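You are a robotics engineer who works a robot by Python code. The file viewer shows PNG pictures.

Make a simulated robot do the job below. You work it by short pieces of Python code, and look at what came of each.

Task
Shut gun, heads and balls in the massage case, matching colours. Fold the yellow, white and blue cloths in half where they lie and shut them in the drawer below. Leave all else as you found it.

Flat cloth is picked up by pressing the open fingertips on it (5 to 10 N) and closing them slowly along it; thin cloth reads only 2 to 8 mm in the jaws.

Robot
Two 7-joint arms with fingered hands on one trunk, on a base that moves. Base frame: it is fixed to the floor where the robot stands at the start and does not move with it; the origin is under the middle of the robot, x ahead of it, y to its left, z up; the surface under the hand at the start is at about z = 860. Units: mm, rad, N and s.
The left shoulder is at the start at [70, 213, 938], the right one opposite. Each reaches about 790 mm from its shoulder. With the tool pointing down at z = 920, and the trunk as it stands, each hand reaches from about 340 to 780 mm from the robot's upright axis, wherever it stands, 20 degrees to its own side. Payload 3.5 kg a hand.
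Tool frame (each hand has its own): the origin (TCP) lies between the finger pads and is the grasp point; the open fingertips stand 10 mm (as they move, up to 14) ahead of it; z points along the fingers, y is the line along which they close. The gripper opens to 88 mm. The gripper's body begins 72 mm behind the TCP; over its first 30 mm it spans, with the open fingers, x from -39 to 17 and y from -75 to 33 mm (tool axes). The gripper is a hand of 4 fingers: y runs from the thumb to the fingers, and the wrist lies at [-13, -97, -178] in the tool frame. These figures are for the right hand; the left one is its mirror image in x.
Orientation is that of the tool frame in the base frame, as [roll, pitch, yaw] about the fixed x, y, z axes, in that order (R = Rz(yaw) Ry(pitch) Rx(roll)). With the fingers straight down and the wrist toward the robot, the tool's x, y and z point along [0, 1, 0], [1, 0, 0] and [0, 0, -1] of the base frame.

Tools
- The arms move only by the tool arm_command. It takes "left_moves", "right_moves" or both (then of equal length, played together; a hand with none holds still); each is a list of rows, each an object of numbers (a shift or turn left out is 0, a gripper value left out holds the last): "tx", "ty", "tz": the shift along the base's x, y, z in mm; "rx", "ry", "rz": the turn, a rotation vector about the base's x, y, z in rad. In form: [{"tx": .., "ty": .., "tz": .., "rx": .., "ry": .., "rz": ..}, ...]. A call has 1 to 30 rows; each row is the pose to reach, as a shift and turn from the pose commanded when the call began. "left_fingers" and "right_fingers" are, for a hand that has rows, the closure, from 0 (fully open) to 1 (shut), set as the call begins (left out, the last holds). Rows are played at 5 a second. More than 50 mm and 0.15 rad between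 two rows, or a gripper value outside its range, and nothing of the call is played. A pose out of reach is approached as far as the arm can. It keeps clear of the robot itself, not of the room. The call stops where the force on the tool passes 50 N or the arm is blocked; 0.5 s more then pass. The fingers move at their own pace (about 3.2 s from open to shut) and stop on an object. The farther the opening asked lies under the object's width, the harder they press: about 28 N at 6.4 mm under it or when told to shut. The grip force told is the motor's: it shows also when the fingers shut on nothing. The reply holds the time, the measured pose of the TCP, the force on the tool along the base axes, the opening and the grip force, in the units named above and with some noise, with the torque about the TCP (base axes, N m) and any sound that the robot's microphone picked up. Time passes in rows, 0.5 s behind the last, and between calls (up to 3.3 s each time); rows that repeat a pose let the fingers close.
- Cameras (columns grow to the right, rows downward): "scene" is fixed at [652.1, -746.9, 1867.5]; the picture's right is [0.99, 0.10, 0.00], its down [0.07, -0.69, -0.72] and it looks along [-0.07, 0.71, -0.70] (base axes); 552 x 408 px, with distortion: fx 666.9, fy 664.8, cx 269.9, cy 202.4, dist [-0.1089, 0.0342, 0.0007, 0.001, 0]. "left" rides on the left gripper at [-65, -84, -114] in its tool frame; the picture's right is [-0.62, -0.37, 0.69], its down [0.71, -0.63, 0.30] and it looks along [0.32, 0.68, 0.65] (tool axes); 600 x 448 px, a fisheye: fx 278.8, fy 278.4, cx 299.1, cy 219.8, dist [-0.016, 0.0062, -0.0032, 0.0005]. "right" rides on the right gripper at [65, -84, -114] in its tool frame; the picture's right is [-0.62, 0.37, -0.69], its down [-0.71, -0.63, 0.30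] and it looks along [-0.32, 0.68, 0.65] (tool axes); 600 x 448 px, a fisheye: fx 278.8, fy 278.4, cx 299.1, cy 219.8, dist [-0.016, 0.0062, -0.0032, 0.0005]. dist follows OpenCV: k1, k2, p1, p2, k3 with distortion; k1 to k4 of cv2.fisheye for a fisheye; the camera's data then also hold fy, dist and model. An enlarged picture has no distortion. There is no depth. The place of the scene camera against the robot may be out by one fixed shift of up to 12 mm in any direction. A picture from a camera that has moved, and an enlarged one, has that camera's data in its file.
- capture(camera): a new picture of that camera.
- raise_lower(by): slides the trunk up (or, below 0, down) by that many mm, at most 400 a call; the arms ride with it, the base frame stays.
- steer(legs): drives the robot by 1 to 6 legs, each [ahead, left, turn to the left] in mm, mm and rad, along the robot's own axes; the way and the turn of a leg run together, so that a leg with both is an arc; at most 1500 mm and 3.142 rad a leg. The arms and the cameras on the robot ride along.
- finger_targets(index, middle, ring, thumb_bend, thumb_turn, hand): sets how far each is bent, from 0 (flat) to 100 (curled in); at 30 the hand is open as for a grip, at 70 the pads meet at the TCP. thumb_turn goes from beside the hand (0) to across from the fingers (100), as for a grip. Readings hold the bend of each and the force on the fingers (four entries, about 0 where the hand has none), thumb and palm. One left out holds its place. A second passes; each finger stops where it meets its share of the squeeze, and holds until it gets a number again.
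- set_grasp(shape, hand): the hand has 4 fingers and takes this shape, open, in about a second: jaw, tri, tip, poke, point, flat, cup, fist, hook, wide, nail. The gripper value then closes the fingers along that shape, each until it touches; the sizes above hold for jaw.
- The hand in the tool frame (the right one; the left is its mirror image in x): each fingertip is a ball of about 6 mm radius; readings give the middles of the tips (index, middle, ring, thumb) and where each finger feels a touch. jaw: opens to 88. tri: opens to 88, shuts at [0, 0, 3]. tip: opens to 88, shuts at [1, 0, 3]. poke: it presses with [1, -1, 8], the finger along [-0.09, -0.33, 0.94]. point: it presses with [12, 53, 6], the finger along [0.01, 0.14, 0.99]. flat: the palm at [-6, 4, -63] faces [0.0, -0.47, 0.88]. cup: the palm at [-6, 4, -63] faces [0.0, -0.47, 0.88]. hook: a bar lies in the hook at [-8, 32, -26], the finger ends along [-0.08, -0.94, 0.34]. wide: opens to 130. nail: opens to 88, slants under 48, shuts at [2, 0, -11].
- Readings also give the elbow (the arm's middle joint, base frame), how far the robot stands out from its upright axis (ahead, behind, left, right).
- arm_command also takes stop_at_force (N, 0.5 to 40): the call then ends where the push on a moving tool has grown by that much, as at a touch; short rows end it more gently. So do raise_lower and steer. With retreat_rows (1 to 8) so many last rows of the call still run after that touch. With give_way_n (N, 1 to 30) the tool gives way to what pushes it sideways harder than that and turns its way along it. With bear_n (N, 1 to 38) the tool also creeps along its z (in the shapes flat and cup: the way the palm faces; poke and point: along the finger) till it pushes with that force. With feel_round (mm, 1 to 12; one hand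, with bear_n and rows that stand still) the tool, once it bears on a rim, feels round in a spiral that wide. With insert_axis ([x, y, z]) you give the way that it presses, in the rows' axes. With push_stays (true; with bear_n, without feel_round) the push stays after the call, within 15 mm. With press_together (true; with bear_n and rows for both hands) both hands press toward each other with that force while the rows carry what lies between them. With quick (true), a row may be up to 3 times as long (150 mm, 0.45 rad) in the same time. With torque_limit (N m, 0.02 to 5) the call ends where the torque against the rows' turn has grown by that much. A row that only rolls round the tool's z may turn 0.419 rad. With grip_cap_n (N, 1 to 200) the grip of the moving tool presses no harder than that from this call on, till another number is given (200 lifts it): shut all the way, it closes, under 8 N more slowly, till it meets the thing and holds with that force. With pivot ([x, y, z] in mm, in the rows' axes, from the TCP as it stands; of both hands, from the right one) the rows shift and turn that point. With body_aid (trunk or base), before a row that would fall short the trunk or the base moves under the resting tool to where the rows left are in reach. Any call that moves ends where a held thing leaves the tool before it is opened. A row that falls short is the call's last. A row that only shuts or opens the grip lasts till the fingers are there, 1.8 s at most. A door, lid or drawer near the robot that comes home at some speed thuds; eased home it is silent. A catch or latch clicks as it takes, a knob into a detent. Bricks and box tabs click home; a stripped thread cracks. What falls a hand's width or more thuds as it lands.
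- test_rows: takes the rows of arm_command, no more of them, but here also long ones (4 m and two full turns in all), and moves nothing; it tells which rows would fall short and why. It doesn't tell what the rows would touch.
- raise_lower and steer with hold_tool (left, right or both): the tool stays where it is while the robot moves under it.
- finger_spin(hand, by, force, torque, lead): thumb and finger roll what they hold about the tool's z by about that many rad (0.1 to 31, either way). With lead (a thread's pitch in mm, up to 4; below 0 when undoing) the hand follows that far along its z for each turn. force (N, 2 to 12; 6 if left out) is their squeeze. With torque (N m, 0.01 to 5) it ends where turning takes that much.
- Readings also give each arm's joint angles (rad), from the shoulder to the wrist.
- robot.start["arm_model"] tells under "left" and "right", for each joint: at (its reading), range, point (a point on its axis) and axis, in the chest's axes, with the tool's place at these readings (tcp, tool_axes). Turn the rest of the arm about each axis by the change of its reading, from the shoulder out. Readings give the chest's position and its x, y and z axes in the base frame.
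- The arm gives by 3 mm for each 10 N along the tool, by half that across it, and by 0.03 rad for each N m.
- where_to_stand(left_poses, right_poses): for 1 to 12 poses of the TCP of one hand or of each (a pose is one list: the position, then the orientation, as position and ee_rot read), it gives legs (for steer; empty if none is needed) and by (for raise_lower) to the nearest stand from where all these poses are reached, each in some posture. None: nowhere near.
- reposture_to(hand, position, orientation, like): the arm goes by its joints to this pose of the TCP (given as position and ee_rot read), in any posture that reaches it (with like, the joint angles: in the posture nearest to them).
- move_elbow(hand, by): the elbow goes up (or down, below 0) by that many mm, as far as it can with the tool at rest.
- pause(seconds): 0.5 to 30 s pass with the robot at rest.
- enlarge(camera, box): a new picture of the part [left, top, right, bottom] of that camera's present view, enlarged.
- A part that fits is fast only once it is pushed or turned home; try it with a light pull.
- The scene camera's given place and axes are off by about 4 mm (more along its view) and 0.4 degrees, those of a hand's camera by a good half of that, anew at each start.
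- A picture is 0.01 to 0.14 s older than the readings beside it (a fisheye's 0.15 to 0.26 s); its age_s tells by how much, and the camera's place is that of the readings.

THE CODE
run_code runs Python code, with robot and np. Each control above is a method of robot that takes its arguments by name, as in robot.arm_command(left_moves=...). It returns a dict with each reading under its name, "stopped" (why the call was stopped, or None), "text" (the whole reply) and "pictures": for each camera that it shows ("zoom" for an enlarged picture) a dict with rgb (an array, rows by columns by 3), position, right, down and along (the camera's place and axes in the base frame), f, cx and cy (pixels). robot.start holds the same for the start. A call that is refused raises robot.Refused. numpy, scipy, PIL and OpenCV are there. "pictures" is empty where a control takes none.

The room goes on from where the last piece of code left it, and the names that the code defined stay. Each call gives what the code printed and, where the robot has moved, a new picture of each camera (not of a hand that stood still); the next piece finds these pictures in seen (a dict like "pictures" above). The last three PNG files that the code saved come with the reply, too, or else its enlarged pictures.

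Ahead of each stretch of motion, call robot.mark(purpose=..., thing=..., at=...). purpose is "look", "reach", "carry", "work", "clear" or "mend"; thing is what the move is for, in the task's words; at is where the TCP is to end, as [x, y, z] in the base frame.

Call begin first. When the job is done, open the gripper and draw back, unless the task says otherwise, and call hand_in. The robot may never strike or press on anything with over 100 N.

Request:
begin()

```text
The code runs in /workdir/runs/start0.
t: 0.0
left_position: [516.8, 219.7, 893.8]
left_ee_rot: [-3.133, -0.004, 1.571]
left_ft_force: [0.0, 0.0, 0.0]
left_torque: [0.0, 0.0, 0.0]
left_grip_width: 87.6
left_gripper_force: 0.0
left_shape: jaw
left_bend: [30.0, 30.0, 30.0, 30.0, 97.0]
left_finger forces: [0.0, 0.1, 0.0, 0.0, 0.1, 0.1]
left_fingertips: [[-5.3, 48.9, 1.9], [8.5, 50.8, 3.1], [23.0, 50.5, -0.3], [-0.9, -49.7, 0.7]]
left_joint angles: [2.628, 0.675, 0.827, 1.906, 1.028, -0.155, -0.421]
left_elbow: [207.1, 381.0, 1141.0]
right_position: [489.1, -276.3, 914.2]
right_ee_rot: [-3.138, 0.002, 1.578]
right_ft_force: [0.0, 0.0, 0.0]
right_torque: [0.0, 0.0, 0.0]
right_grip_width: 87.6
right_gripper_force: 0.0
right_shape: jaw
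right_bend: [30.0, 30.0, 30.0, 30.0, 97.0]
right_finger forces: [0.1, 0.0, 0.0, 0.0, 0.0, 0.0]
right_fingertips: [[4.8, 49.5, 1.7], [-9.1, 50.2, 3.1], [-23.3, 49.9, 0.2], [-0.4, -50.0, 1.4]]
right_joint angles: [2.843, -0.286, -0.661, 1.984, -0.723, -0.305, 0.017]
right_elbow: [176.1, -145.9, 1207.1]
trunk travel left (down, up): [-501.0, 339.0]
robot x, y, heading: [-1.4, 1.8, -0.003]
stands out: [580.0, 260.0, 460.0, 340.0]
chest position: [2.5, 0.5, 938.4]
chest axes: [[1.0, 0.0, -0.0026], [0.0, 1.0, -0.0005], [0.0026, 0.0005, 1.0]]
at 0 s; pictures: scene, right, left
```

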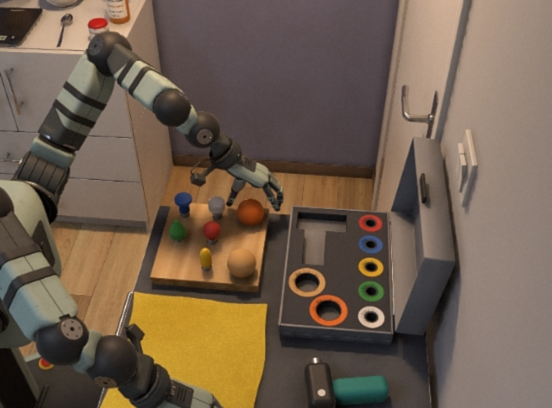

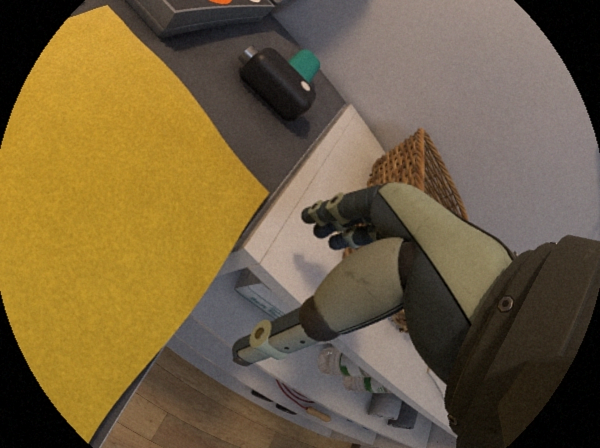

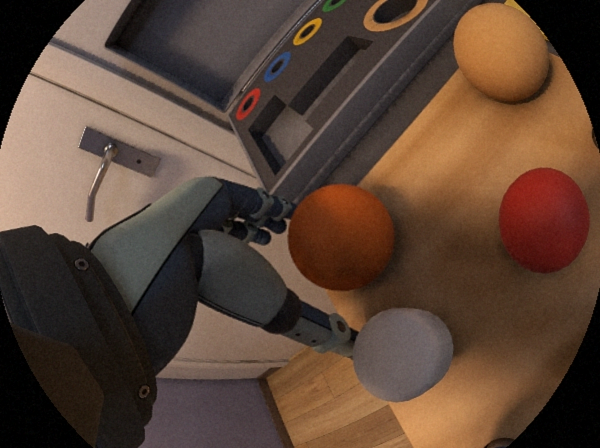

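```python
import numpy as np, cv2, json
from PIL import Image
s=robot.start
print(s.keys())
for k,v in s.items():
    if k not in('pictures','text'): print(k,v)
for c,p in s['pictures'].items():
    print(c,{k:(v if k!='rgb' else v.shape) for k,v in p.items()})
z=robot.enlarge(camera='scene',box=[130,170,300,300])
print(z['text'])
z2=robot.enlarge(camera='scene',box=[270,120,470,350])
z3=robot.enlarge(camera='scene',box=[80,270,450,408])
```

```text
dict_keys(['stopped', 'text', 't', 'left_position', 'left_ee_rot', 'left_ft_force', 'left_torque', 'left_grip_width', 'left_gripper_force', 'left_shape', 'left_bend', 'left_finger forces', 'left_fingertips', 'left_joint angles', 'left_elbow', 'right_position', 'right_ee_rot', 'right_ft_force', 'right_torque', 'right_grip_width', 'right_gripper_force', 'right_shape', 'right_bend', 'right_finger forces', 'right_fingertips', 'right_joint angles', 'right_elbow', 'trunk travel left (down, up)', 'robot x, y, heading', 'stands out', 'chest position', 'chest axes', 'pictures', 'arm_model'])
stopped None
t 0.0
left_position [516.8, 219.7, 893.8]
left_ee_rot [-3.133, -0.004, 1.571]
left_ft_force [0.0, 0.0, 0.0]
left_torque [0.0, 0.0, 0.0]
left_grip_width 87.6
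left_gripper_force 0.0
left_shape jaw
left_bend [30.0, 30.0, 30.0, 30.0, 97.0]
left_finger forces [0.0, 0.1, 0.0, 0.0, 0.1, 0.1]
left_fingertips [[-5.3, 48.9, 1.9], [8.5, 50.8, 3.1], [23.0, 50.5, -0.3], [-0.9, -49.7, 0.7]]
left_joint angles [2.628, 0.675, 0.827, 1.906, 1.028, -0.155, -0.421]
left_elbow [207.1, 381.0, 1141.0]
right_position [489.1, -276.3, 914.2]
right_ee_rot [-3.138, 0.002, 1.578]
right_ft_force [0.0, 0.0, 0.0]
right_torque [0.0, 0.0, 0.0]
right_grip_width 87.6
right_gripper_force 0.0
right_shape jaw
right_bend [30.0, 30.0, 30.0, 30.0, 97.0]
right_finger forces [0.1, 0.0, 0.0, 0.0, 0.0, 0.0]
right_fingertips [[4.8, 49.5, 1.7], [-9.1, 50.2, 3.1], [-23.3, 49.9, 0.2], [-0.4, -50.0, 1.4]]
right_joint angles [2.843, -0.286, -0.661, 1.984, -0.723, -0.305, 0.017]
right_elbow [176.1, -145.9, 1207.1]
trunk travel left (down, up) [-501.0, 339.0]
robot x, y, heading [-1.4, 1.8, -0.003]
stands out [580.0, 260.0, 460.0, 340.0]
chest position [2.5, 0.5, 938.4]
chest axes [[1.0, 0.0, -0.0026], [0.0, 1.0, -0.0005], [0.0026, 0.0005, 1.0]]
arm_model {'left': {'at': [2.62864, 0.67492, 0.82641, 1.90642, 1.0273, -0.15586, -0.42045], 'range': [[-1.15192, 2.96706], [-0.40143, 2.56563], [-2.56563, 2.56563], [0.03491, 2.51327], [-1.46608, 1.46608], [-2.00713, 2.00713], [-3.00197, 3.00197]], 'point': [[67.5, 144.9, 0.4], [67.5, 212.4, 0.4], [101.3, 267.7, 60.8], [203.6, 380.1, 203.6], [364.7, 225.9, 187.7], [415.7, 230.7, 136.7], [448.7, 230.9, 92.7]], 'axis': [[0.0, -1.0, -0.0005], [-0.8726, -0.0002, 0.4885], [-0.3814, -0.6245, -0.6816], [0.4351, 0.5293, -0.7284], [0.6287, 0.4005, 0.6666], [0.3267, -0.9139, 0.2409], [-0.5996, -0.0034, 0.8003]], 'slides': [False, False, False, False, False, False, False], 'tcp': [512.1, 218.9, -41.4], 'tool_axes': [[0.0, 1.0, 0.0042], [1.0, 0.0,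 -0.0028], [-0.0028, 0.0042, -1.0]]}, 'right': {'at': [2.84384, -0.28693, -0.66218, 1.98496, -0.72326, -0.30508, 0.01815], 'range': [[-1.15192, 2.96706], [-0.40143, 2.56563], [-2.56563, 2.56563], [0.03491, 2.51327], [-1.46608, 1.46608], [-2.00713, 2.00713], [-3.00197, 3.00197]], 'point': [[67.5, -145.9, 0.3], [67.5, -213.3, 0.2], [92.2, -188.3, 81.5], [173.1, -147.0, 269.2], [328.3, -291.2, 198.1], [387.3, -290.4, 156.2], [420.4, -290.2, 112.3]], 'axis': [[0.0, -1.0, -0.0005], [0.9567, 0.0001, -0.2909], [0.279, 0.2826, 0.9178], [0.5233, 0.7566, -0.3921], [-0.5795, -0.0214, -0.8147], [0.0212, -0.9997, 0.0111], [0.603, 0.0039, -0.7977]], 'slides': [False, False, False, False, False, False, False], 'tcp': [484.3, -277.2, -21.5], 'tool_axes': [[-0.0068, 1.0, -0.0002], [1.0, 0.0068, 0.0016], [0.0016, -0.0002, -1.0]]}}
scene {'position': array([ 652.1, -746.9, 1867.5]), 'right': array([0.9947, 0.1031, 0.    ]), 'down': array([ 0.0718, -0.6927, -0.7176]), 'along': array([-0.074 ,  0.7138, -0.6965]), 'f': 666.9, 'cx': 269.9, 'cy': 202.4, 'fy': 664.8, 'dist': array([-0.1089,  0.0342,  0.0007,  0.001 ,  0.    ]), 'model': 'radial', 'age_s': 0.084, 'rgb': (408, 552, 3)}
right {'position': array([ 405.4, -210.6, 1028.7]), 'right': array([ 0.3747, -0.6163,  0.6926]), 'down': array([-0.6271, -0.7187, -0.3002]), 'along': array([ 0.6829, -0.3219, -0.6559]), 'f': 278.8, 'cx': 299.1, 'cy': 219.8, 'fy': 278.4, 'dist': array([-0.016 ,  0.0062, -0.0032,  0.0005]), 'model': 'fisheye', 'age_s': 0.218, 'rgb': (448, 600, 3)}
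left {'position': array([ 434.7,  154.4, 1007.4]), 'right': array([-0.3748, -0.6182, -0.6909]), 'down': array([-0.6319,  0.7157, -0.2975]), 'along': array([ 0.6784,  0.325 , -0.6589]), 'f': 278.8, 'cx': 299.1, 'cy': 219.8, 'fy': 278.4, 'dist': array([-0.016 ,  0.0062, -0.0032,  0.0005]), 'model': 'fisheye', 'age_s': 0.236, 'rgb': (448, 600, 3)}
3.13 times; it has an f, cx and cy of its own
at 0 s; pictures: 002_zoom.png, 003_zoom.png, 004_zoom.png
```

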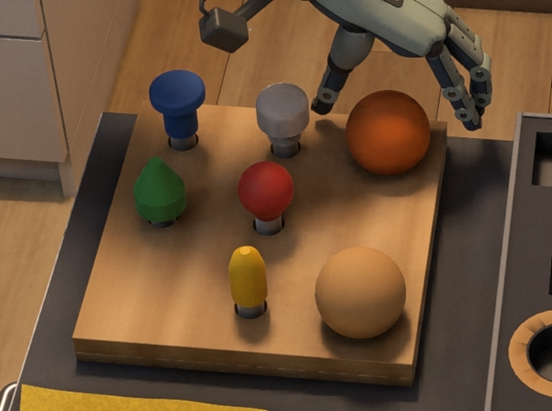

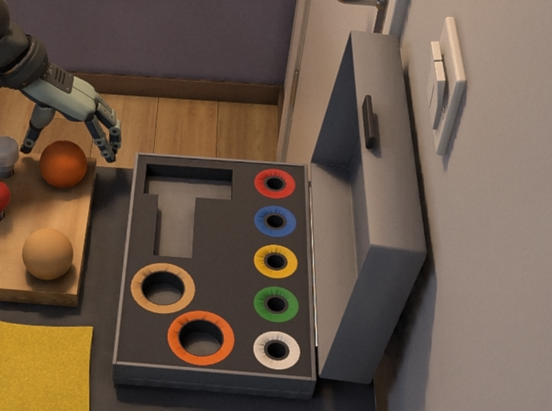

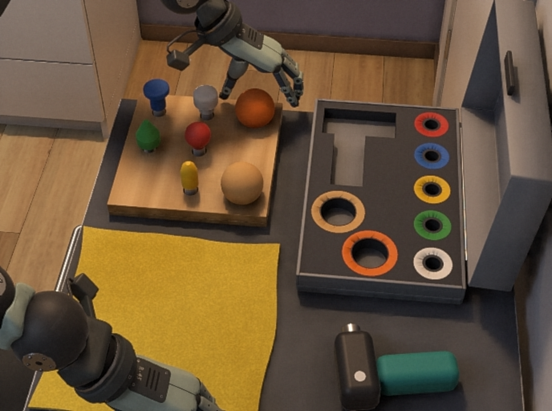

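```python
import numpy as np, cv2, json
from scipy.spatial.transform import Rotation as Rot
np.set_printoptions(precision=1, suppress=True, linewidth=160)
def ray(p,u,v):
    fx=p['f']; fy=p.get('fy',fx)
    m=p.get('model')
    K=np.array([[fx,0,p['cx']],[0,fy,p['cy']],[0,0,1.]])
    pt=np.array([[[u,v]]],float)
    if m=='fisheye':
        xd=(u-p['cx'])/fx; yd=(v-p['cy'])/fy
        td=np.hypot(xd,yd); k=p['dist']; t=td
        for _ in range(20):
            f_=t*(1+k[0]*t**2+k[1]*t**4+k[2]*t**6+k[3]*t**8)-td
            df=1+3*k[0]*t**2+5*k[1]*t**4+7*k[2]*t**6+9*k[3]*t**8
            t-=f_/df
        d=np.array([np.sin(t)*xd/max(td,1e-9),np.sin(t)*yd/max(td,1e-9),np.cos(t)])
    elif m=='radial':
        q=cv2.undistortPoints(pt,K,np.array(p['dist']))[0,0]
        d=np.array([q[0],q[1],1])
    else:
        d=np.array([(u-p['cx'])/fx,(v-p['cy'])/fy,1])
    w=d[0]*np.array(p['right'])+d[1]*np.array(p['down'])+d[2]*np.array(p['along'])
    return np.array(p['position'],float), w/np.linalg.norm(w)
def onz(p,u,v,z):
    o,d=ray(p,u,v); return o+d*(z-o[2])/d[2]
def onplane(p,u,v,ax,val):
    o,d=ray(p,u,v); return o+d*(val-o[ax])/d[ax]
def proj(p,X):
    X=np.atleast_2d(np.array(X,float))-np.array(p['position'])
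    c=np.stack([X@np.array(p['right']),X@np.array(p['down']),X@np.array(p['along'])],1)
    fx=p['f']; fy=p.get('fy',fx); m=p.get('model')
    if m=='fisheye':
        r=np.hypot(c[:,0],c[:,1]); t=np.arctan2(r,c[:,2]); k=p['dist']
        td=t*(1+k[0]*t**2+k[1]*t**4+k[2]*t**6+k[3]*t**8)
        x=td*c[:,0]/np.maximum(r,1e-9); y=td*c[:,1]/np.maximum(r,1e-9)
    else:
        x=c[:,0]/c[:,2]; y=c[:,1]/c[:,2]
        if m=='radial':
            k1,k2,p1,p2,k3=p['dist']; r2=x*x+y*y; g=1+k1*r2+k2*r2**2+k3*r2**3
            x,y=x*g+2*p1*x*y+p2*(r2+2*x*x), y*g+p1*(r2+2*y*y)+2*p2*x*y
    return np.stack([x*fx+p['cx'],y*fy+p['cy']],1)
def tri(*obs):
    A=np.zeros((3,3)); b=np.zeros(3); rs=[]
    for p,u,v in obs:
        o,d=ray(p,u,v); M=np.eye(3)-np.outer(d,d); A+=M; b+=M@o; rs.append((o,d))
    X=np.linalg.solve(A,b)
    return X,[float(round(np.linalg.norm(np.cross(X-o,d)),1)) for o,d in rs]
def save(img,name,scale=1):
    im=Image.fromarray(np.asarray(img).astype(np.uint8))
    if scale!=1: im=im.resize((int(im.width*scale),int(im.height*scale)),Image.LANCZOS)
    im.save(name)
def zoom(cam,box):
    return robot.enlarge(camera=cam,box=list(box))['pictures']['zoom']
P0=robot.start['pictures']
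save(P0['scene']['rgb'],'a.png',2.5)
save(P0['right']['rgb'],'b.png',2)
save(P0['left']['rgb'],'c.png',2)
Z1=z['pictures']['zoom']; print({k:v for k,v in Z1.items() if k!='rgb'})
```

```text
{'position': array([ 652.1, -746.9, 1867.5]), 'right': array([1. , 0.1, 0. ]), 'down': array([ 0.1, -0.7, -0.7]), 'along': array([-0.1,  0.7, -0.7]), 'f': 2087.2, 'cx': 449.3, 'cy': 102.2, 'age_s': 0.084}
at 0 s; pictures: a.png, b.png, c.png
```

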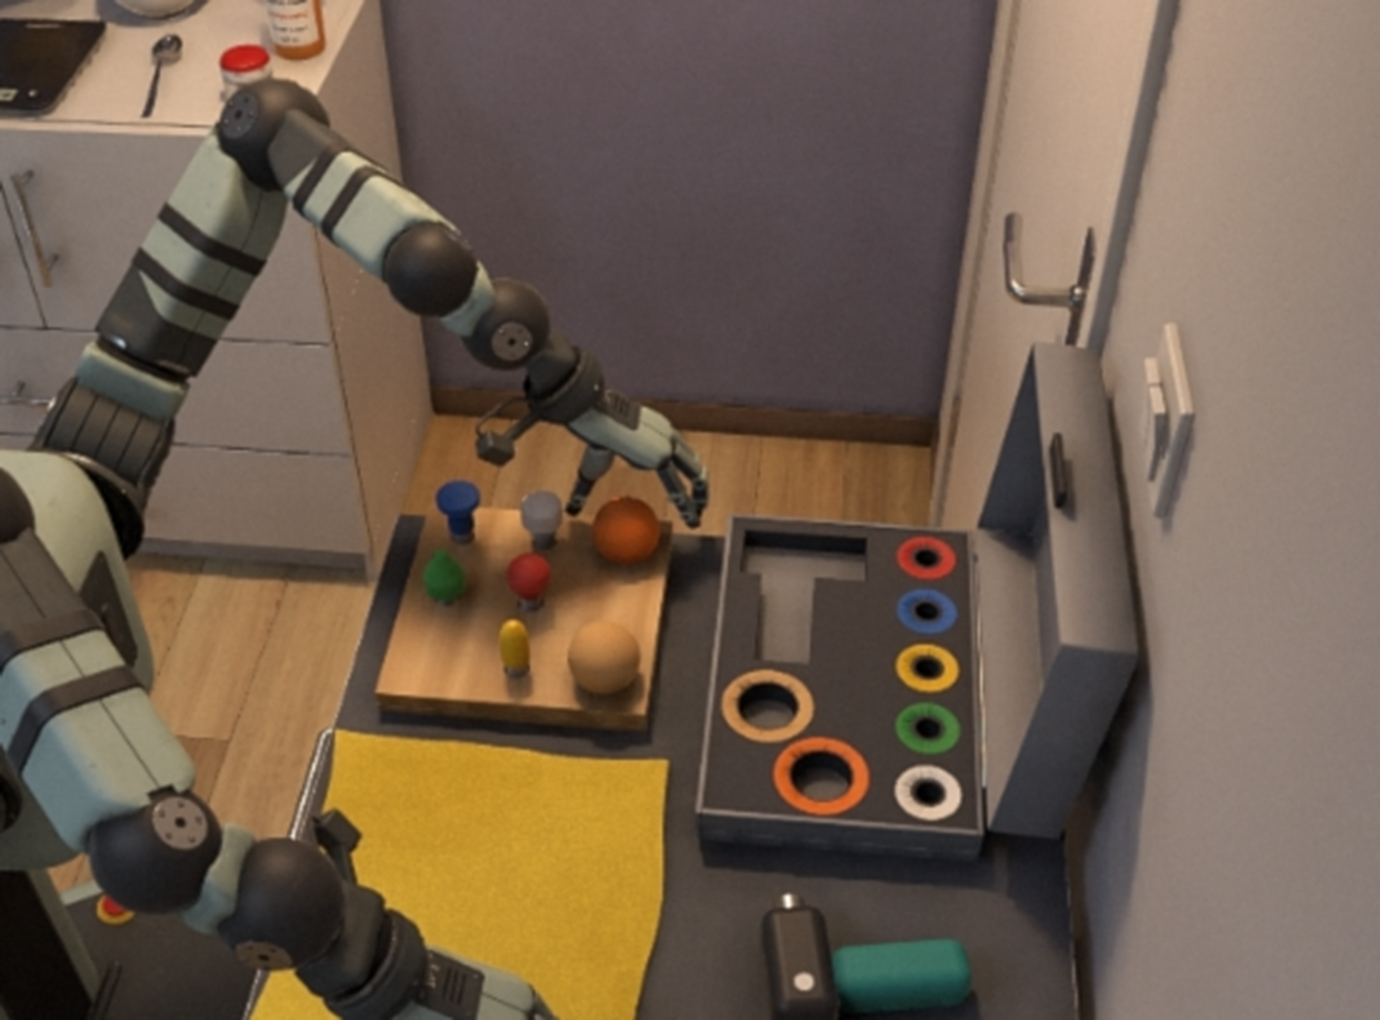

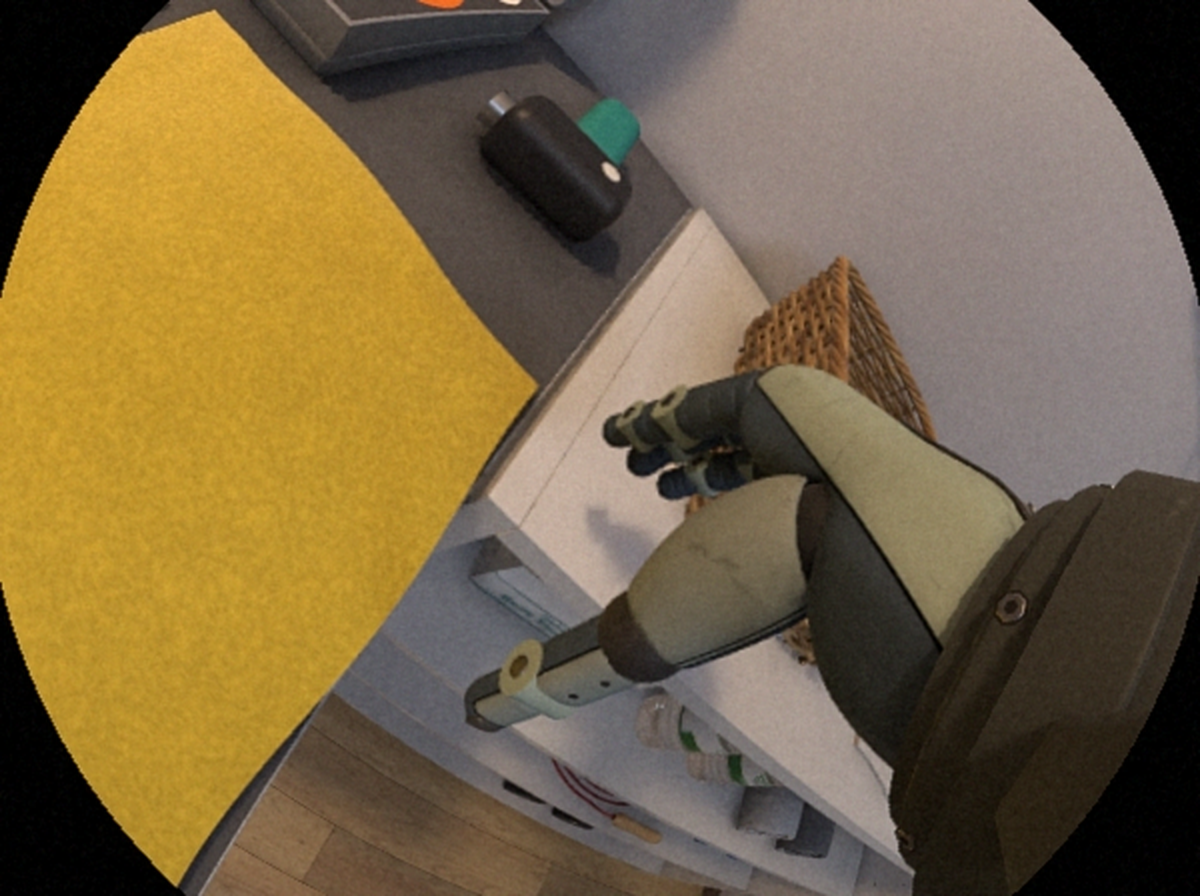

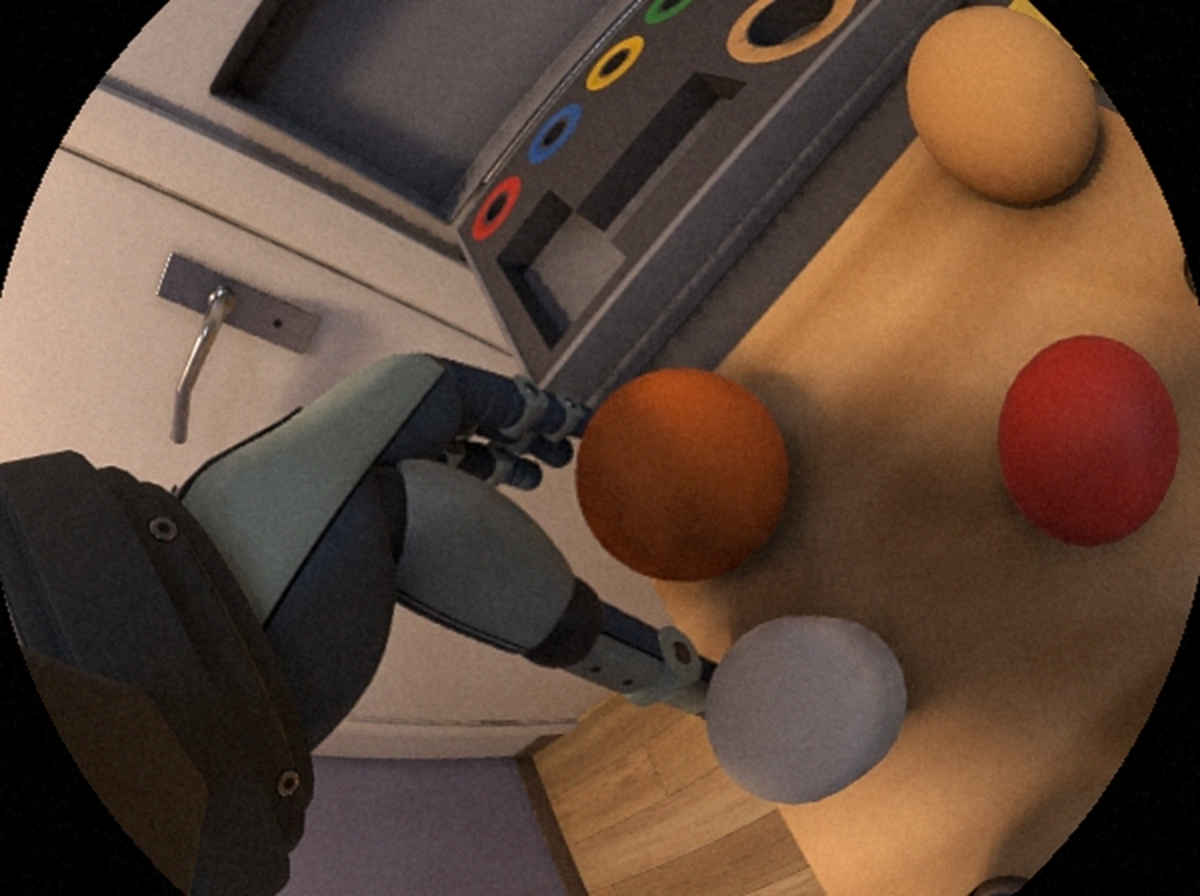

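```python
Za=zoom('scene',[90,270,190,344])
Zb=zoom('scene',[200,280,300,354])
Zc=zoom('right',[60,300,260,448])
```

```text
at 0 s; pictures: 005_zoom.png, 006_zoom.png, 007_zoom.png
```

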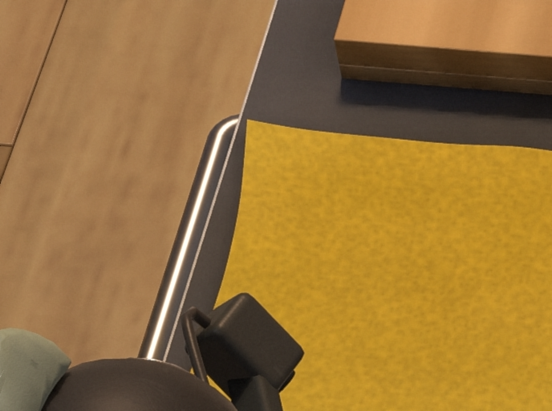

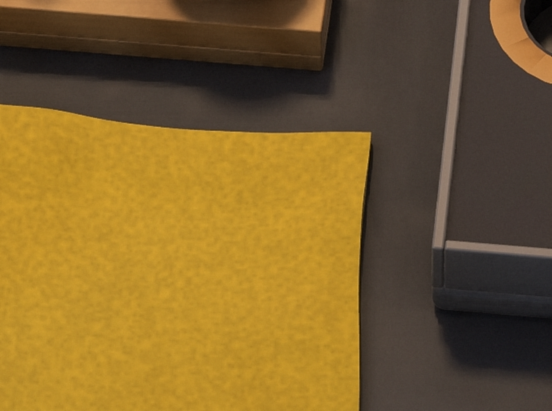

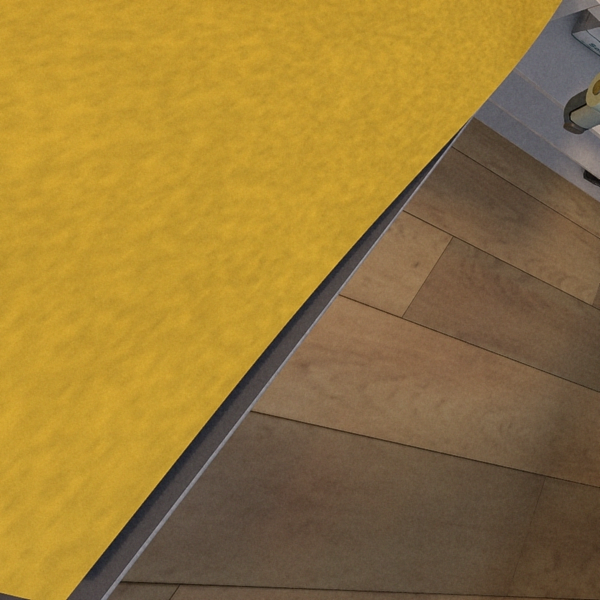

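```python
Zd=zoom('scene',[275,195,400,290])
Ze=zoom('scene',[270,255,405,355])
Zf=zoom('scene',[290,334,400,408])
```

```text
at 0 s; pictures: 008_zoom.png, 009_zoom.png, 010_zoom.png
```

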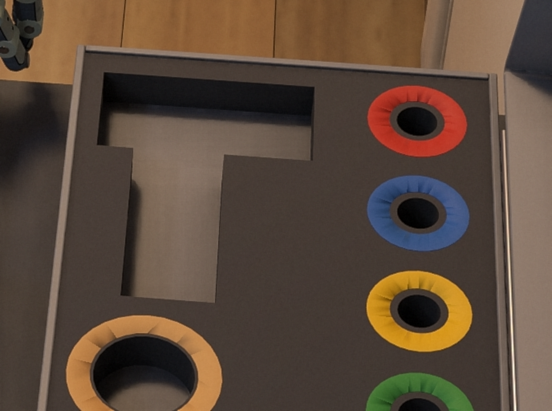

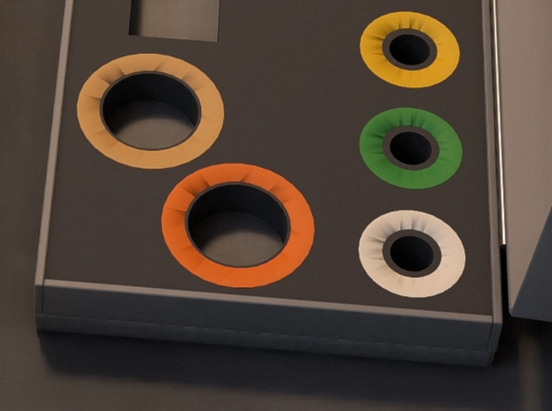

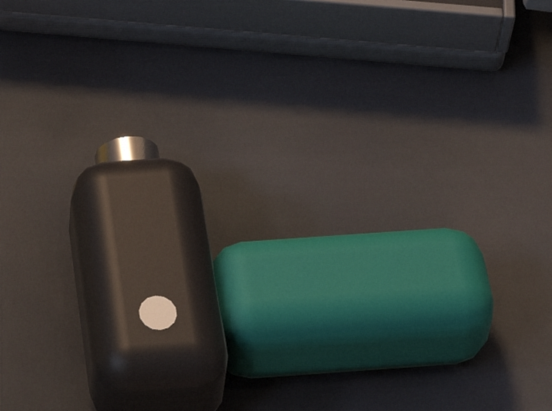

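```python
Zg=zoom('right',[220,20,360,130])
Zh=zoom('right',[200,130,340,290])
Zi=zoom('left',[210,0,440,200])
```

```text
at 0 s; pictures: 011_zoom.png, 012_zoom.png, 013_zoom.png
```

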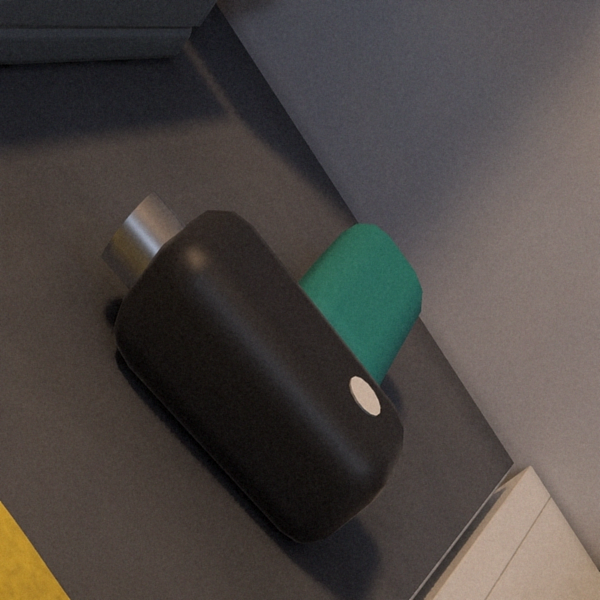

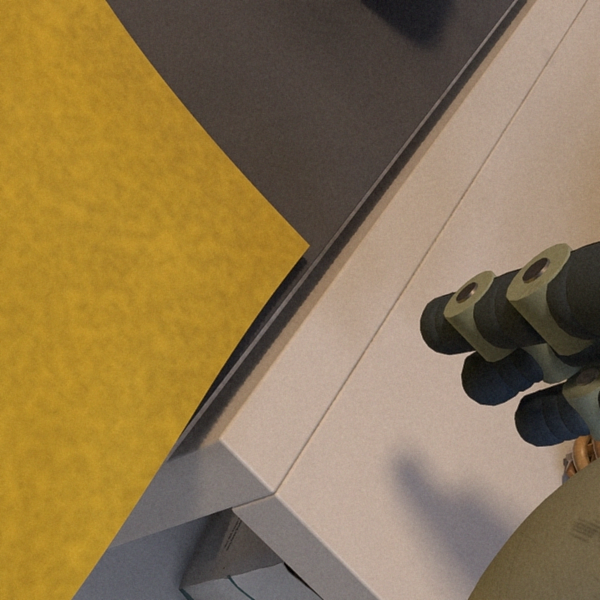

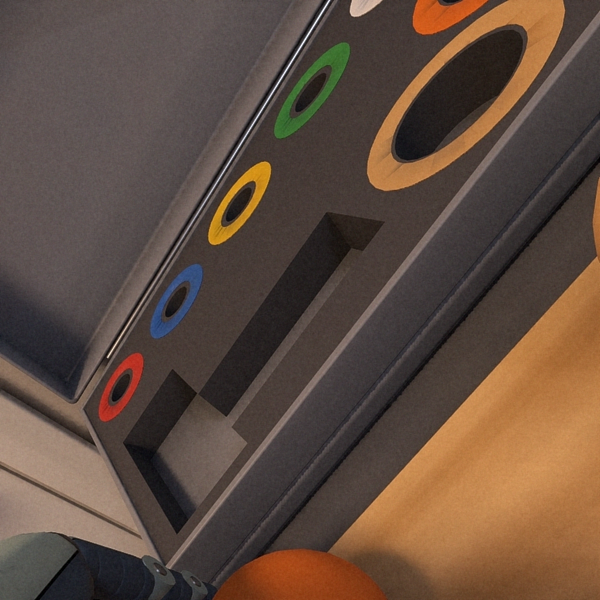

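```python
S0=P0['scene'];L0=P0['left'];R0=P0['right']
print('red',tri((Zd,417,120),(Zi,121,387)))
print('blue',tri((Zd,418,213),(Zi,177,300)))
print('yel',tri((Zd,419,311),(Zi,239,203)))
print('green',tri((Ze,410,148),(Zi,312,90)))
print('T1',tri((Zd,314,87),(Zi,124,443)))
print('T2',tri((Zd,312,160),(Zi,173,369)))
print('T3',tri((Zd,215,303),(Zi,327,211)))
print('T4',tri((Zd,121,296),(Zi,384,222)))
print('T5',tri((Zd,104,72),(Zi,180,535)))
print('button',tri((Zf,158,313),(Zg,365,396)))
print('cloth',tri((Zb,371,132),(R0,108,5.5)))
print('orange ball',tri((Z1,388,132),(L0,341,237)))
print('wood ball',tri((Z1,360,292),(L0,501.5,53)))
print('red head',tri((Z1,266,189),(L0,544.5,220)))
print('grey head',tri((Z1,282,103),(L0,403,355)))
```

```text
red (array([756.1, 199.3, 893.9]), [9.5, 9.5])
blue (array([755.4, 141.1, 893.8]), [8.9, 8.9])
yel (array([755.1,  84.3, 893.4]), [8.1, 8.1])
green (array([754.6,  27. , 893. ]), [7.6, 7.6])
T1 (array([707.7, 217. , 893.7]), [9.1, 9.1])
T2 (array([706.9, 169.6, 894.1]), [8.5, 8.5])
T3 (array([665.1,  81.1, 894.4]), [6.6, 6.6])
T4 (array([623.4,  81.7, 895. ]), [5.7, 5.7])
T5 (array([606.9, 215.5, 895.8]), [8.6, 8.6])
button (array([ 677.2, -196. ,  903.6]), [5.1, 5.1])
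cloth (array([571.1,   1.2, 864.3]), [6.4, 6.4])
orange ball (array([511.5, 193.5, 911.6]), [6.1, 6.1])
wood ball (array([511.4,  67.5, 906.1]), [2.2, 2.2])
red head (array([446.5, 130.5, 924.7]), [0.0, 0.0])
grey head (array([446.5, 181.2, 947.7]), [3.7, 3.7])
at 0 s; pictures: none, as the robot has not moved
```

```python
from PIL import ImageDraw
def Rm(rpy): return Rot.from_euler('xyz',rpy).as_matrix()
def tips(st,h):
    return np.array(st[h+'_position'])+np.array(st[h+'_fingertips'])@Rm(st[h+'_ee_rot']).T
def mark_pts(p,X,name,scale=1,r=3,col=(255,0,255)):
    im=Image.fromarray(p['rgb'].astype(np.uint8))
    if scale!=1: im=im.resize((int(im.width*scale),int(im.height*scale)),Image.LANCZOS)
    d=ImageDraw.Draw(im)
    for i,(u,v) in enumerate(proj(p,X)):
        u=(u+.5)*scale-.5;v=(v+.5)*scale-.5
        d.ellipse([u-r,v-r,u+r,v+r],outline=col); d.text((u+r+1,v-5),str(i),fill=col)
    im.save(name)
st=robot.start
Zj=zoom('scene',[205,160,295,226])
TL=tips(st,'left'); print(TL); print(proj(Zj,TL))
mark_pts(Zj,TL,'a.png',2)
Zk=zoom('left',[200,150,400,400])
mark_pts(Zk,TL,'b.png',1.5)
Zl=zoom('right',[200,170,400,400])
mark_pts(Zl,tips(st,'right'),'c.png',1.5)
```

```text
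[[565.7 214.4 891.5]
 [567.6 228.2 890.3]
 [567.3 242.7 893.8]
 [467.1 218.8 893.5]]
[[437.4 347.4]
 [446.9 321.4]
 [450.2 284.2]
 [148.5 312.6]]
at 0 s; pictures: a.png, b.png, c.png
```

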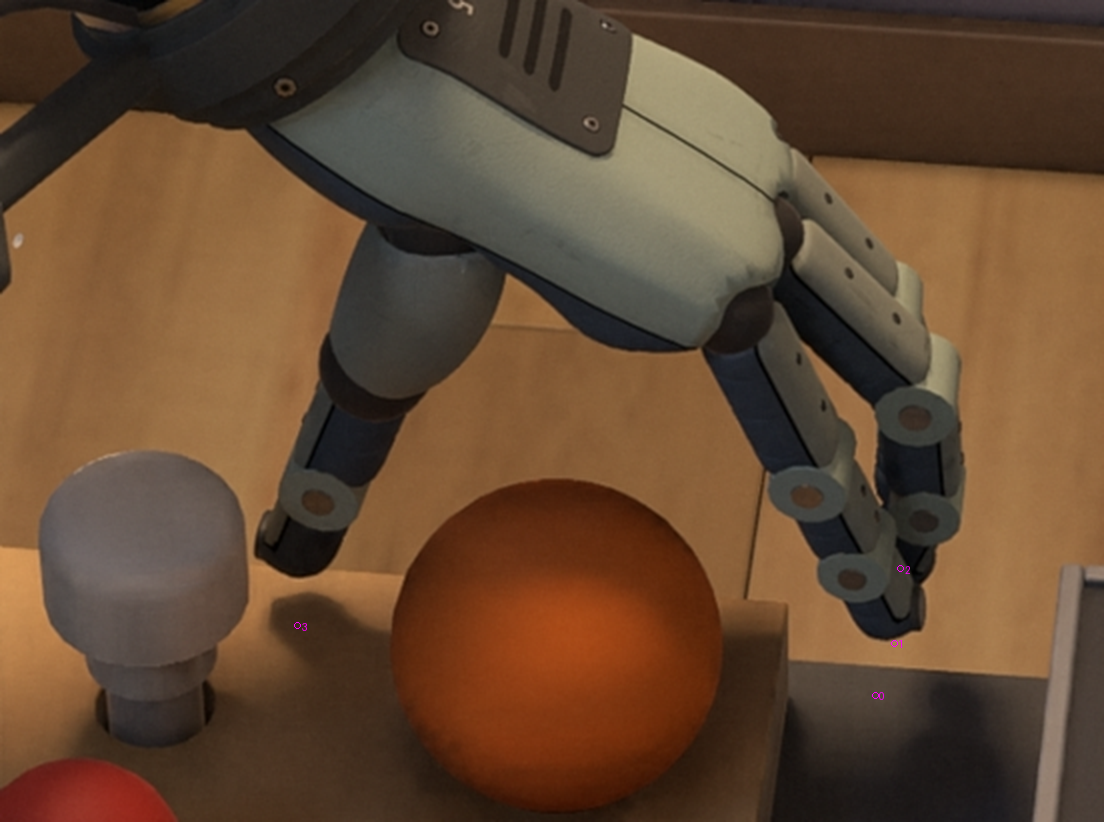

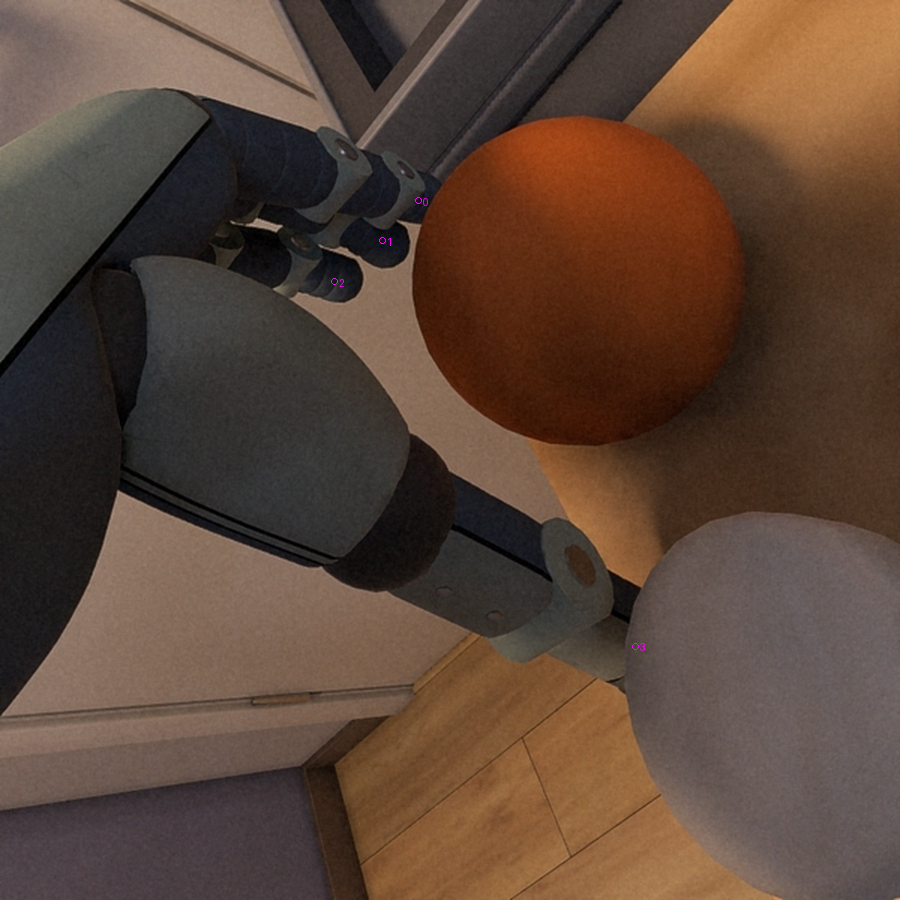

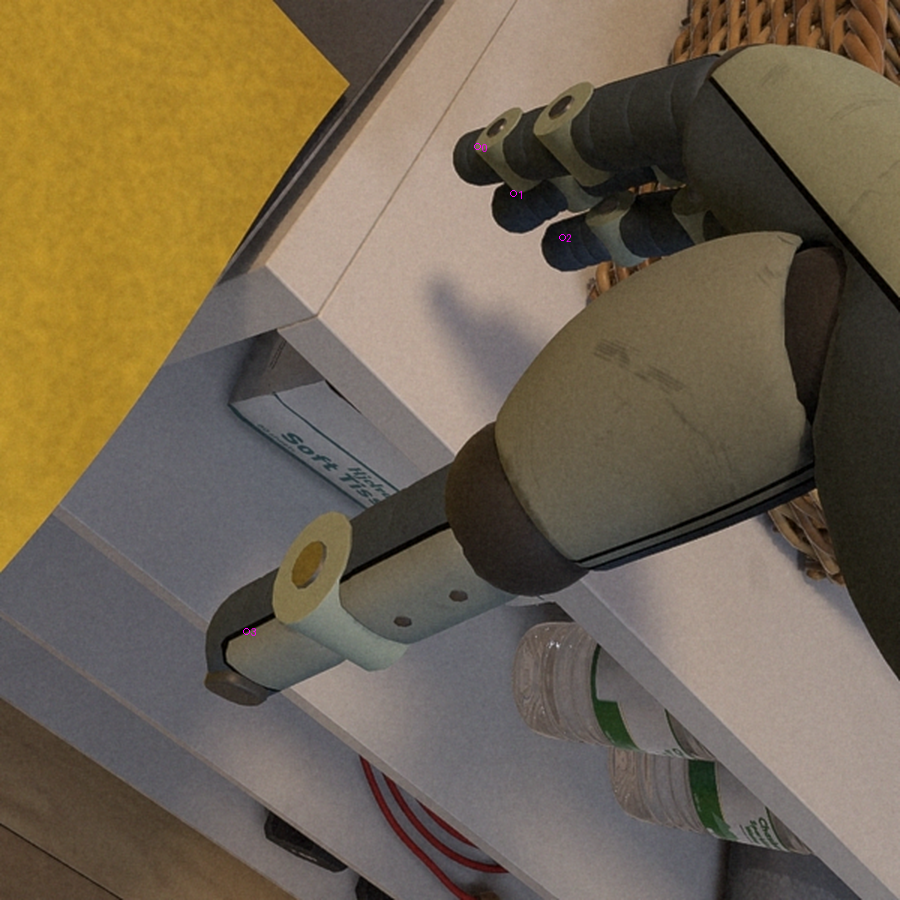

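```python
from scipy.optimize import least_squares
OBS=[]  # (name, cam, posekey, pic, u, v, sigma_px)
KNOWN={} # name -> (posekey, xyz)
def add(name,cam,key,p,u,v,s=1.5): OBS.append((name,cam,key,{k:v_ for k,v_ in p.items() if k!='rgb'},u,v,s))
for n,(a,b),(c,d) in [('red',(417,120),(121,387)),('blue',(418,213),(177,300)),('yel',(419,311),(239,203)),
    ('T1',(314,87),(124,443)),('T2',(312,160),(173,369)),('T3',(215,303),(327,211)),('T4',(121,296),(384,222)),('T5',(104,72),(180,535))]:
    add(n,'scene','s',Zd,a,b); add(n,'left','L0',Zi,c,d,2)
add('green','scene','s',Ze,410,148); add('green','left','L0',Zi,312,90,2)
add('button','scene','s',Zf,158,313); add('button','right','R0',Zg,365,396,2)
add('clothc','scene','s',Zb,371,132); add('clothc','right','R0',R0,108,5.5,1)
add('ob','scene','s',Z1,388,132); add('ob','left','L0',L0,341,237,1.5)
add('wb','scene','s',Z1,360,292); add('wb','left','L0',L0,501.5,53,2)
add('rh','scene','s',Z1,266,189); add('rh','left','L0',L0,544.5,220,2)
add('thumbL0','scene','s',Zj,149,271,4); KNOWN['thumbL0']=('L0',TL[3])
add('indexL0','scene','s',Zj,441,303,4); KNOWN['indexL0']=('L0',TL[0])
def corr(p,dt,dr):
    q=dict(p); R=Rot.from_rotvec(dr).as_matrix()
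    q['position']=np.array(p['position'])+dt
    for k in('right','down','along'): q[k]=R@np.array(p[k])
    return q
SOL={}
def bundle(verbose=True):
    names=sorted({o[0] for o in OBS if o[0] not in KNOWN})
    keys=sorted({o[2] for o in OBS}|{k for k,_ in KNOWN.values()})
    x0=[]
    for n in names:
        x0+=list(tri(*[(o[3],o[4],o[5]) for o in OBS if o[0]==n])[0])
    x0=np.array([0.]*6*len(keys)+x0)
    def unpack(x):
        C={k:x[6*i:6*i+6] for i,k in enumerate(keys)}
        P={n:x[6*len(keys)+3*i:6*len(keys)+3*i+3] for i,n in enumerate(names)}
        return C,P
    def res(x):
        C,P=unpack(x); r=[]
        for n,cam,key,p,u,v,s in OBS:
            X=P[n] if n in P else KNOWN[n][1]+C[KNOWN[n][0]][:3]
            r+=list((proj(corr(p,C[key][:3],C[key][3:]/1000),X)[0]-[u,v])/s)
        for k in keys:
            r+=list(C[k][:3]/(7 if k=='s' else 2.2))+list(C[k][3:]/(4.5 if k=='s' else 5))
        return np.array(r)
    so=least_squares(res,x0)
    C,P=unpack(so.x); SOL['C']=C; SOL['P']=P
    if verbose:
        for k in C: print(k,C[k])
        for n in P: print(n,P[n])
        r=res(so.x)[:2*len(OBS)].reshape(-1,2)
        print([(o[0],o[1],np.round(a,1).tolist()) for o,a in zip(OBS,r) if np.abs(a).max()>1.5])
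def cs(p): c=SOL['C']['s']; return corr(p,c[:3],c[3:]/1000)
def ck(p,k): c=SOL['C'][k]; return corr(p,c[:3],c[3:]/1000)
bundle()
```

```text
L0 [ 0.2 -0.1  1.1  3.3 -4.   4.8]
R0 [-0.5 -0.1  0.1  0.7  0.6 -0.2]
s [  3.6   1.7 -11.8  -5.6   4.2  -1.8]
T1 [710.1 213.4 888.4]
T2 [710.1 165.8 888.7]
T3 [669.5  75.8 888.7]
T4 [628.2  76.1 888.7]
T5 [610.4 212.9 888.9]
blue [758.4 137.2 888.9]
button [ 678.5 -200.3  899.6]
clothc [570.6  -5.6 862.6]
green [758.4  21.7 888.6]
ob [516.  193.3 900. ]
red [758.3 195.6 889. ]
rh [448.9 126.2 910.3]
wb [515.9  59.4 898. ]
yel [758.6  79.7 888.6]
[]
at 0 s; pictures: none, as the robot has not moved
```

```python
def topdown(p,z,x0,x1,y0,y1,s=1.5,grid=50):
    # picture: up = +x, left = +y
    H=int((x1-x0)*s); W=int((y1-y0)*s)
    rr,cc=np.mgrid[0:H,0:W]
    X=np.stack([x1-rr.ravel()/s,y1-cc.ravel()/s,np.full(H*W,z)],1)
    uv=proj(p,X).astype(np.float32)
    back=((X-p['position'])@np.array(p['along']))<-50
    uv[back]=-10
    im=cv2.remap(p['rgb'].astype(np.uint8),uv[:,0].reshape(H,W),uv[:,1].reshape(H,W),cv2.INTER_CUBIC)
    im=Image.fromarray(im); d=ImageDraw.Draw(im,'RGBA')
    if grid:
        for x in range(int(np.ceil(x0/grid)*grid),int(x1)+1,grid):
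            d.line([0,(x1-x)*s,W,(x1-x)*s],fill=(0,255,255,70)); d.text((2,(x1-x)*s+1),str(x),fill=(0,255,255,255))
        for y in range(int(np.ceil(y0/grid)*grid),int(y1)+1,grid):
            d.line([(y1-y)*s,0,(y1-y)*s,H],fill=(0,255,255,70)); d.text(((y1-y)*s+2,2),str(y),fill=(0,255,255,255))
    return im
Zall=zoom('scene',[80,140,460,408])
topdown(cs(Zall),860,250,900,-400,300,1.6).save('a.png')
topdown(ck(R0,'R0'),860,250,900,-400,300,1.6).save('b.png')
```

```text
at 0 s; pictures: a.png, b.png
```

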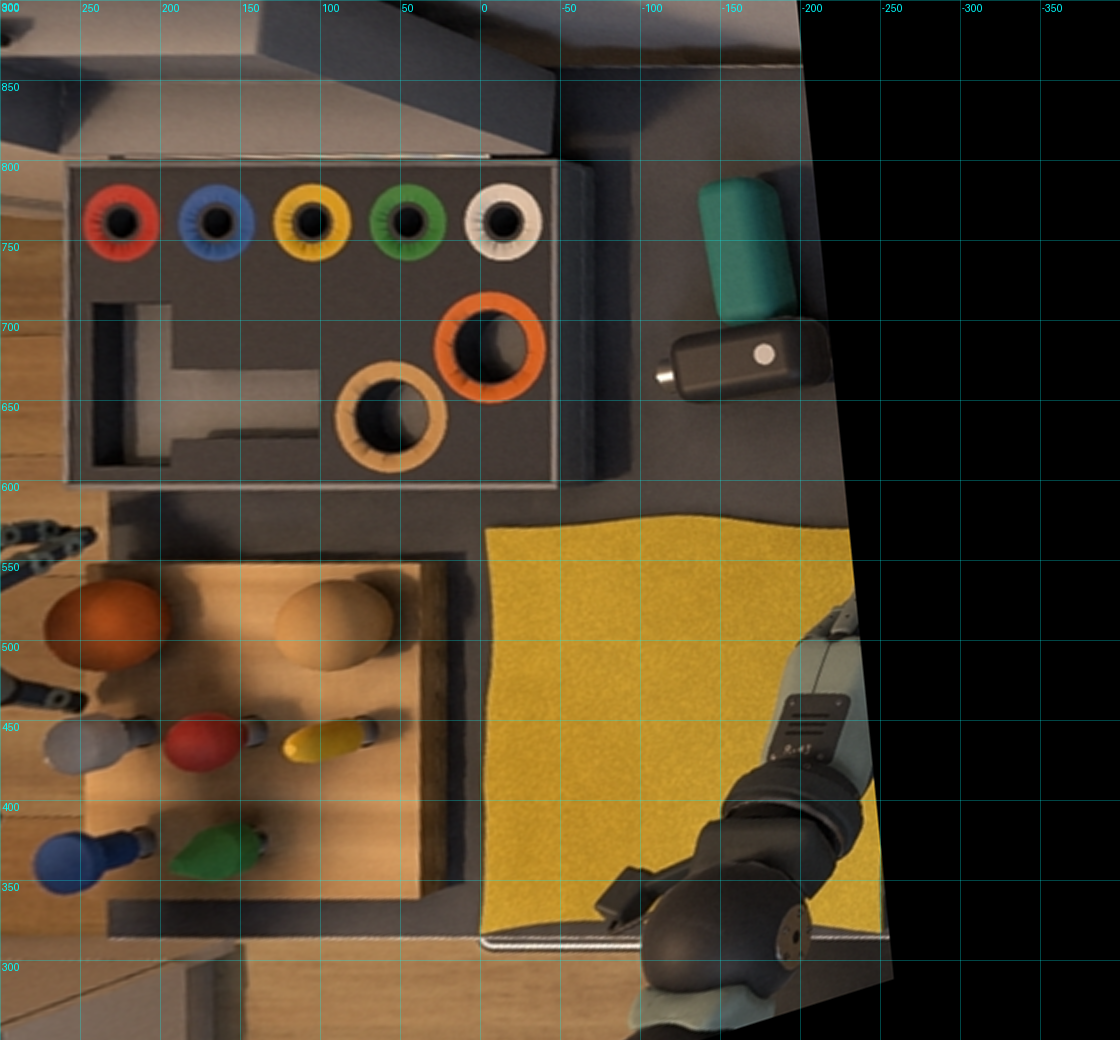

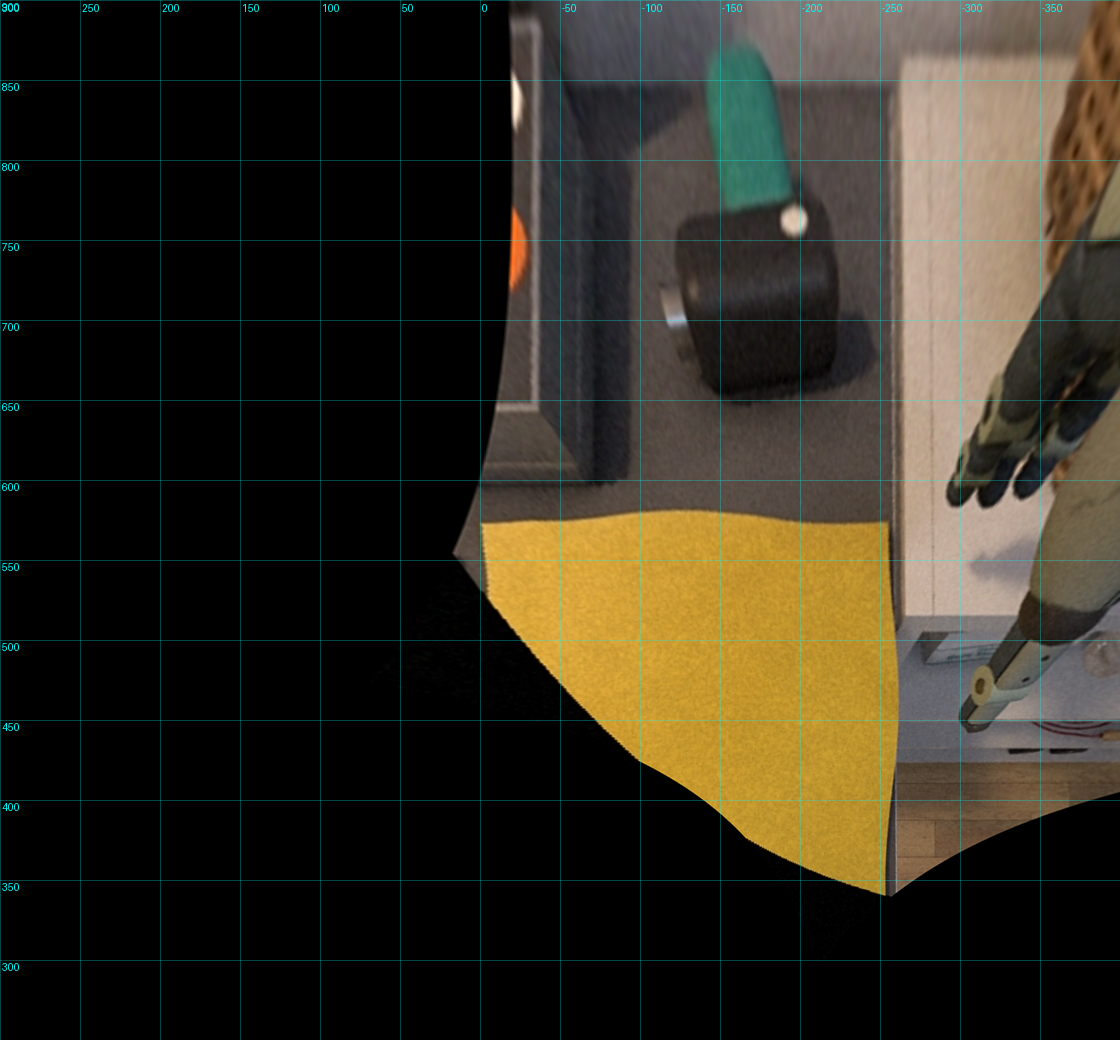

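```python
Zm=zoom('scene',[155,180,245,250])
Zn=zoom('scene',[185,225,275,295])
Zo=zoom('scene',[335,205,415,275])
for n,zz in (('a',Zm),('b',Zn),('c',Zo)): save(zz['rgb'],n+'.png',2)
```

```text
at 0 s; pictures: a.png, b.png, c.png
```

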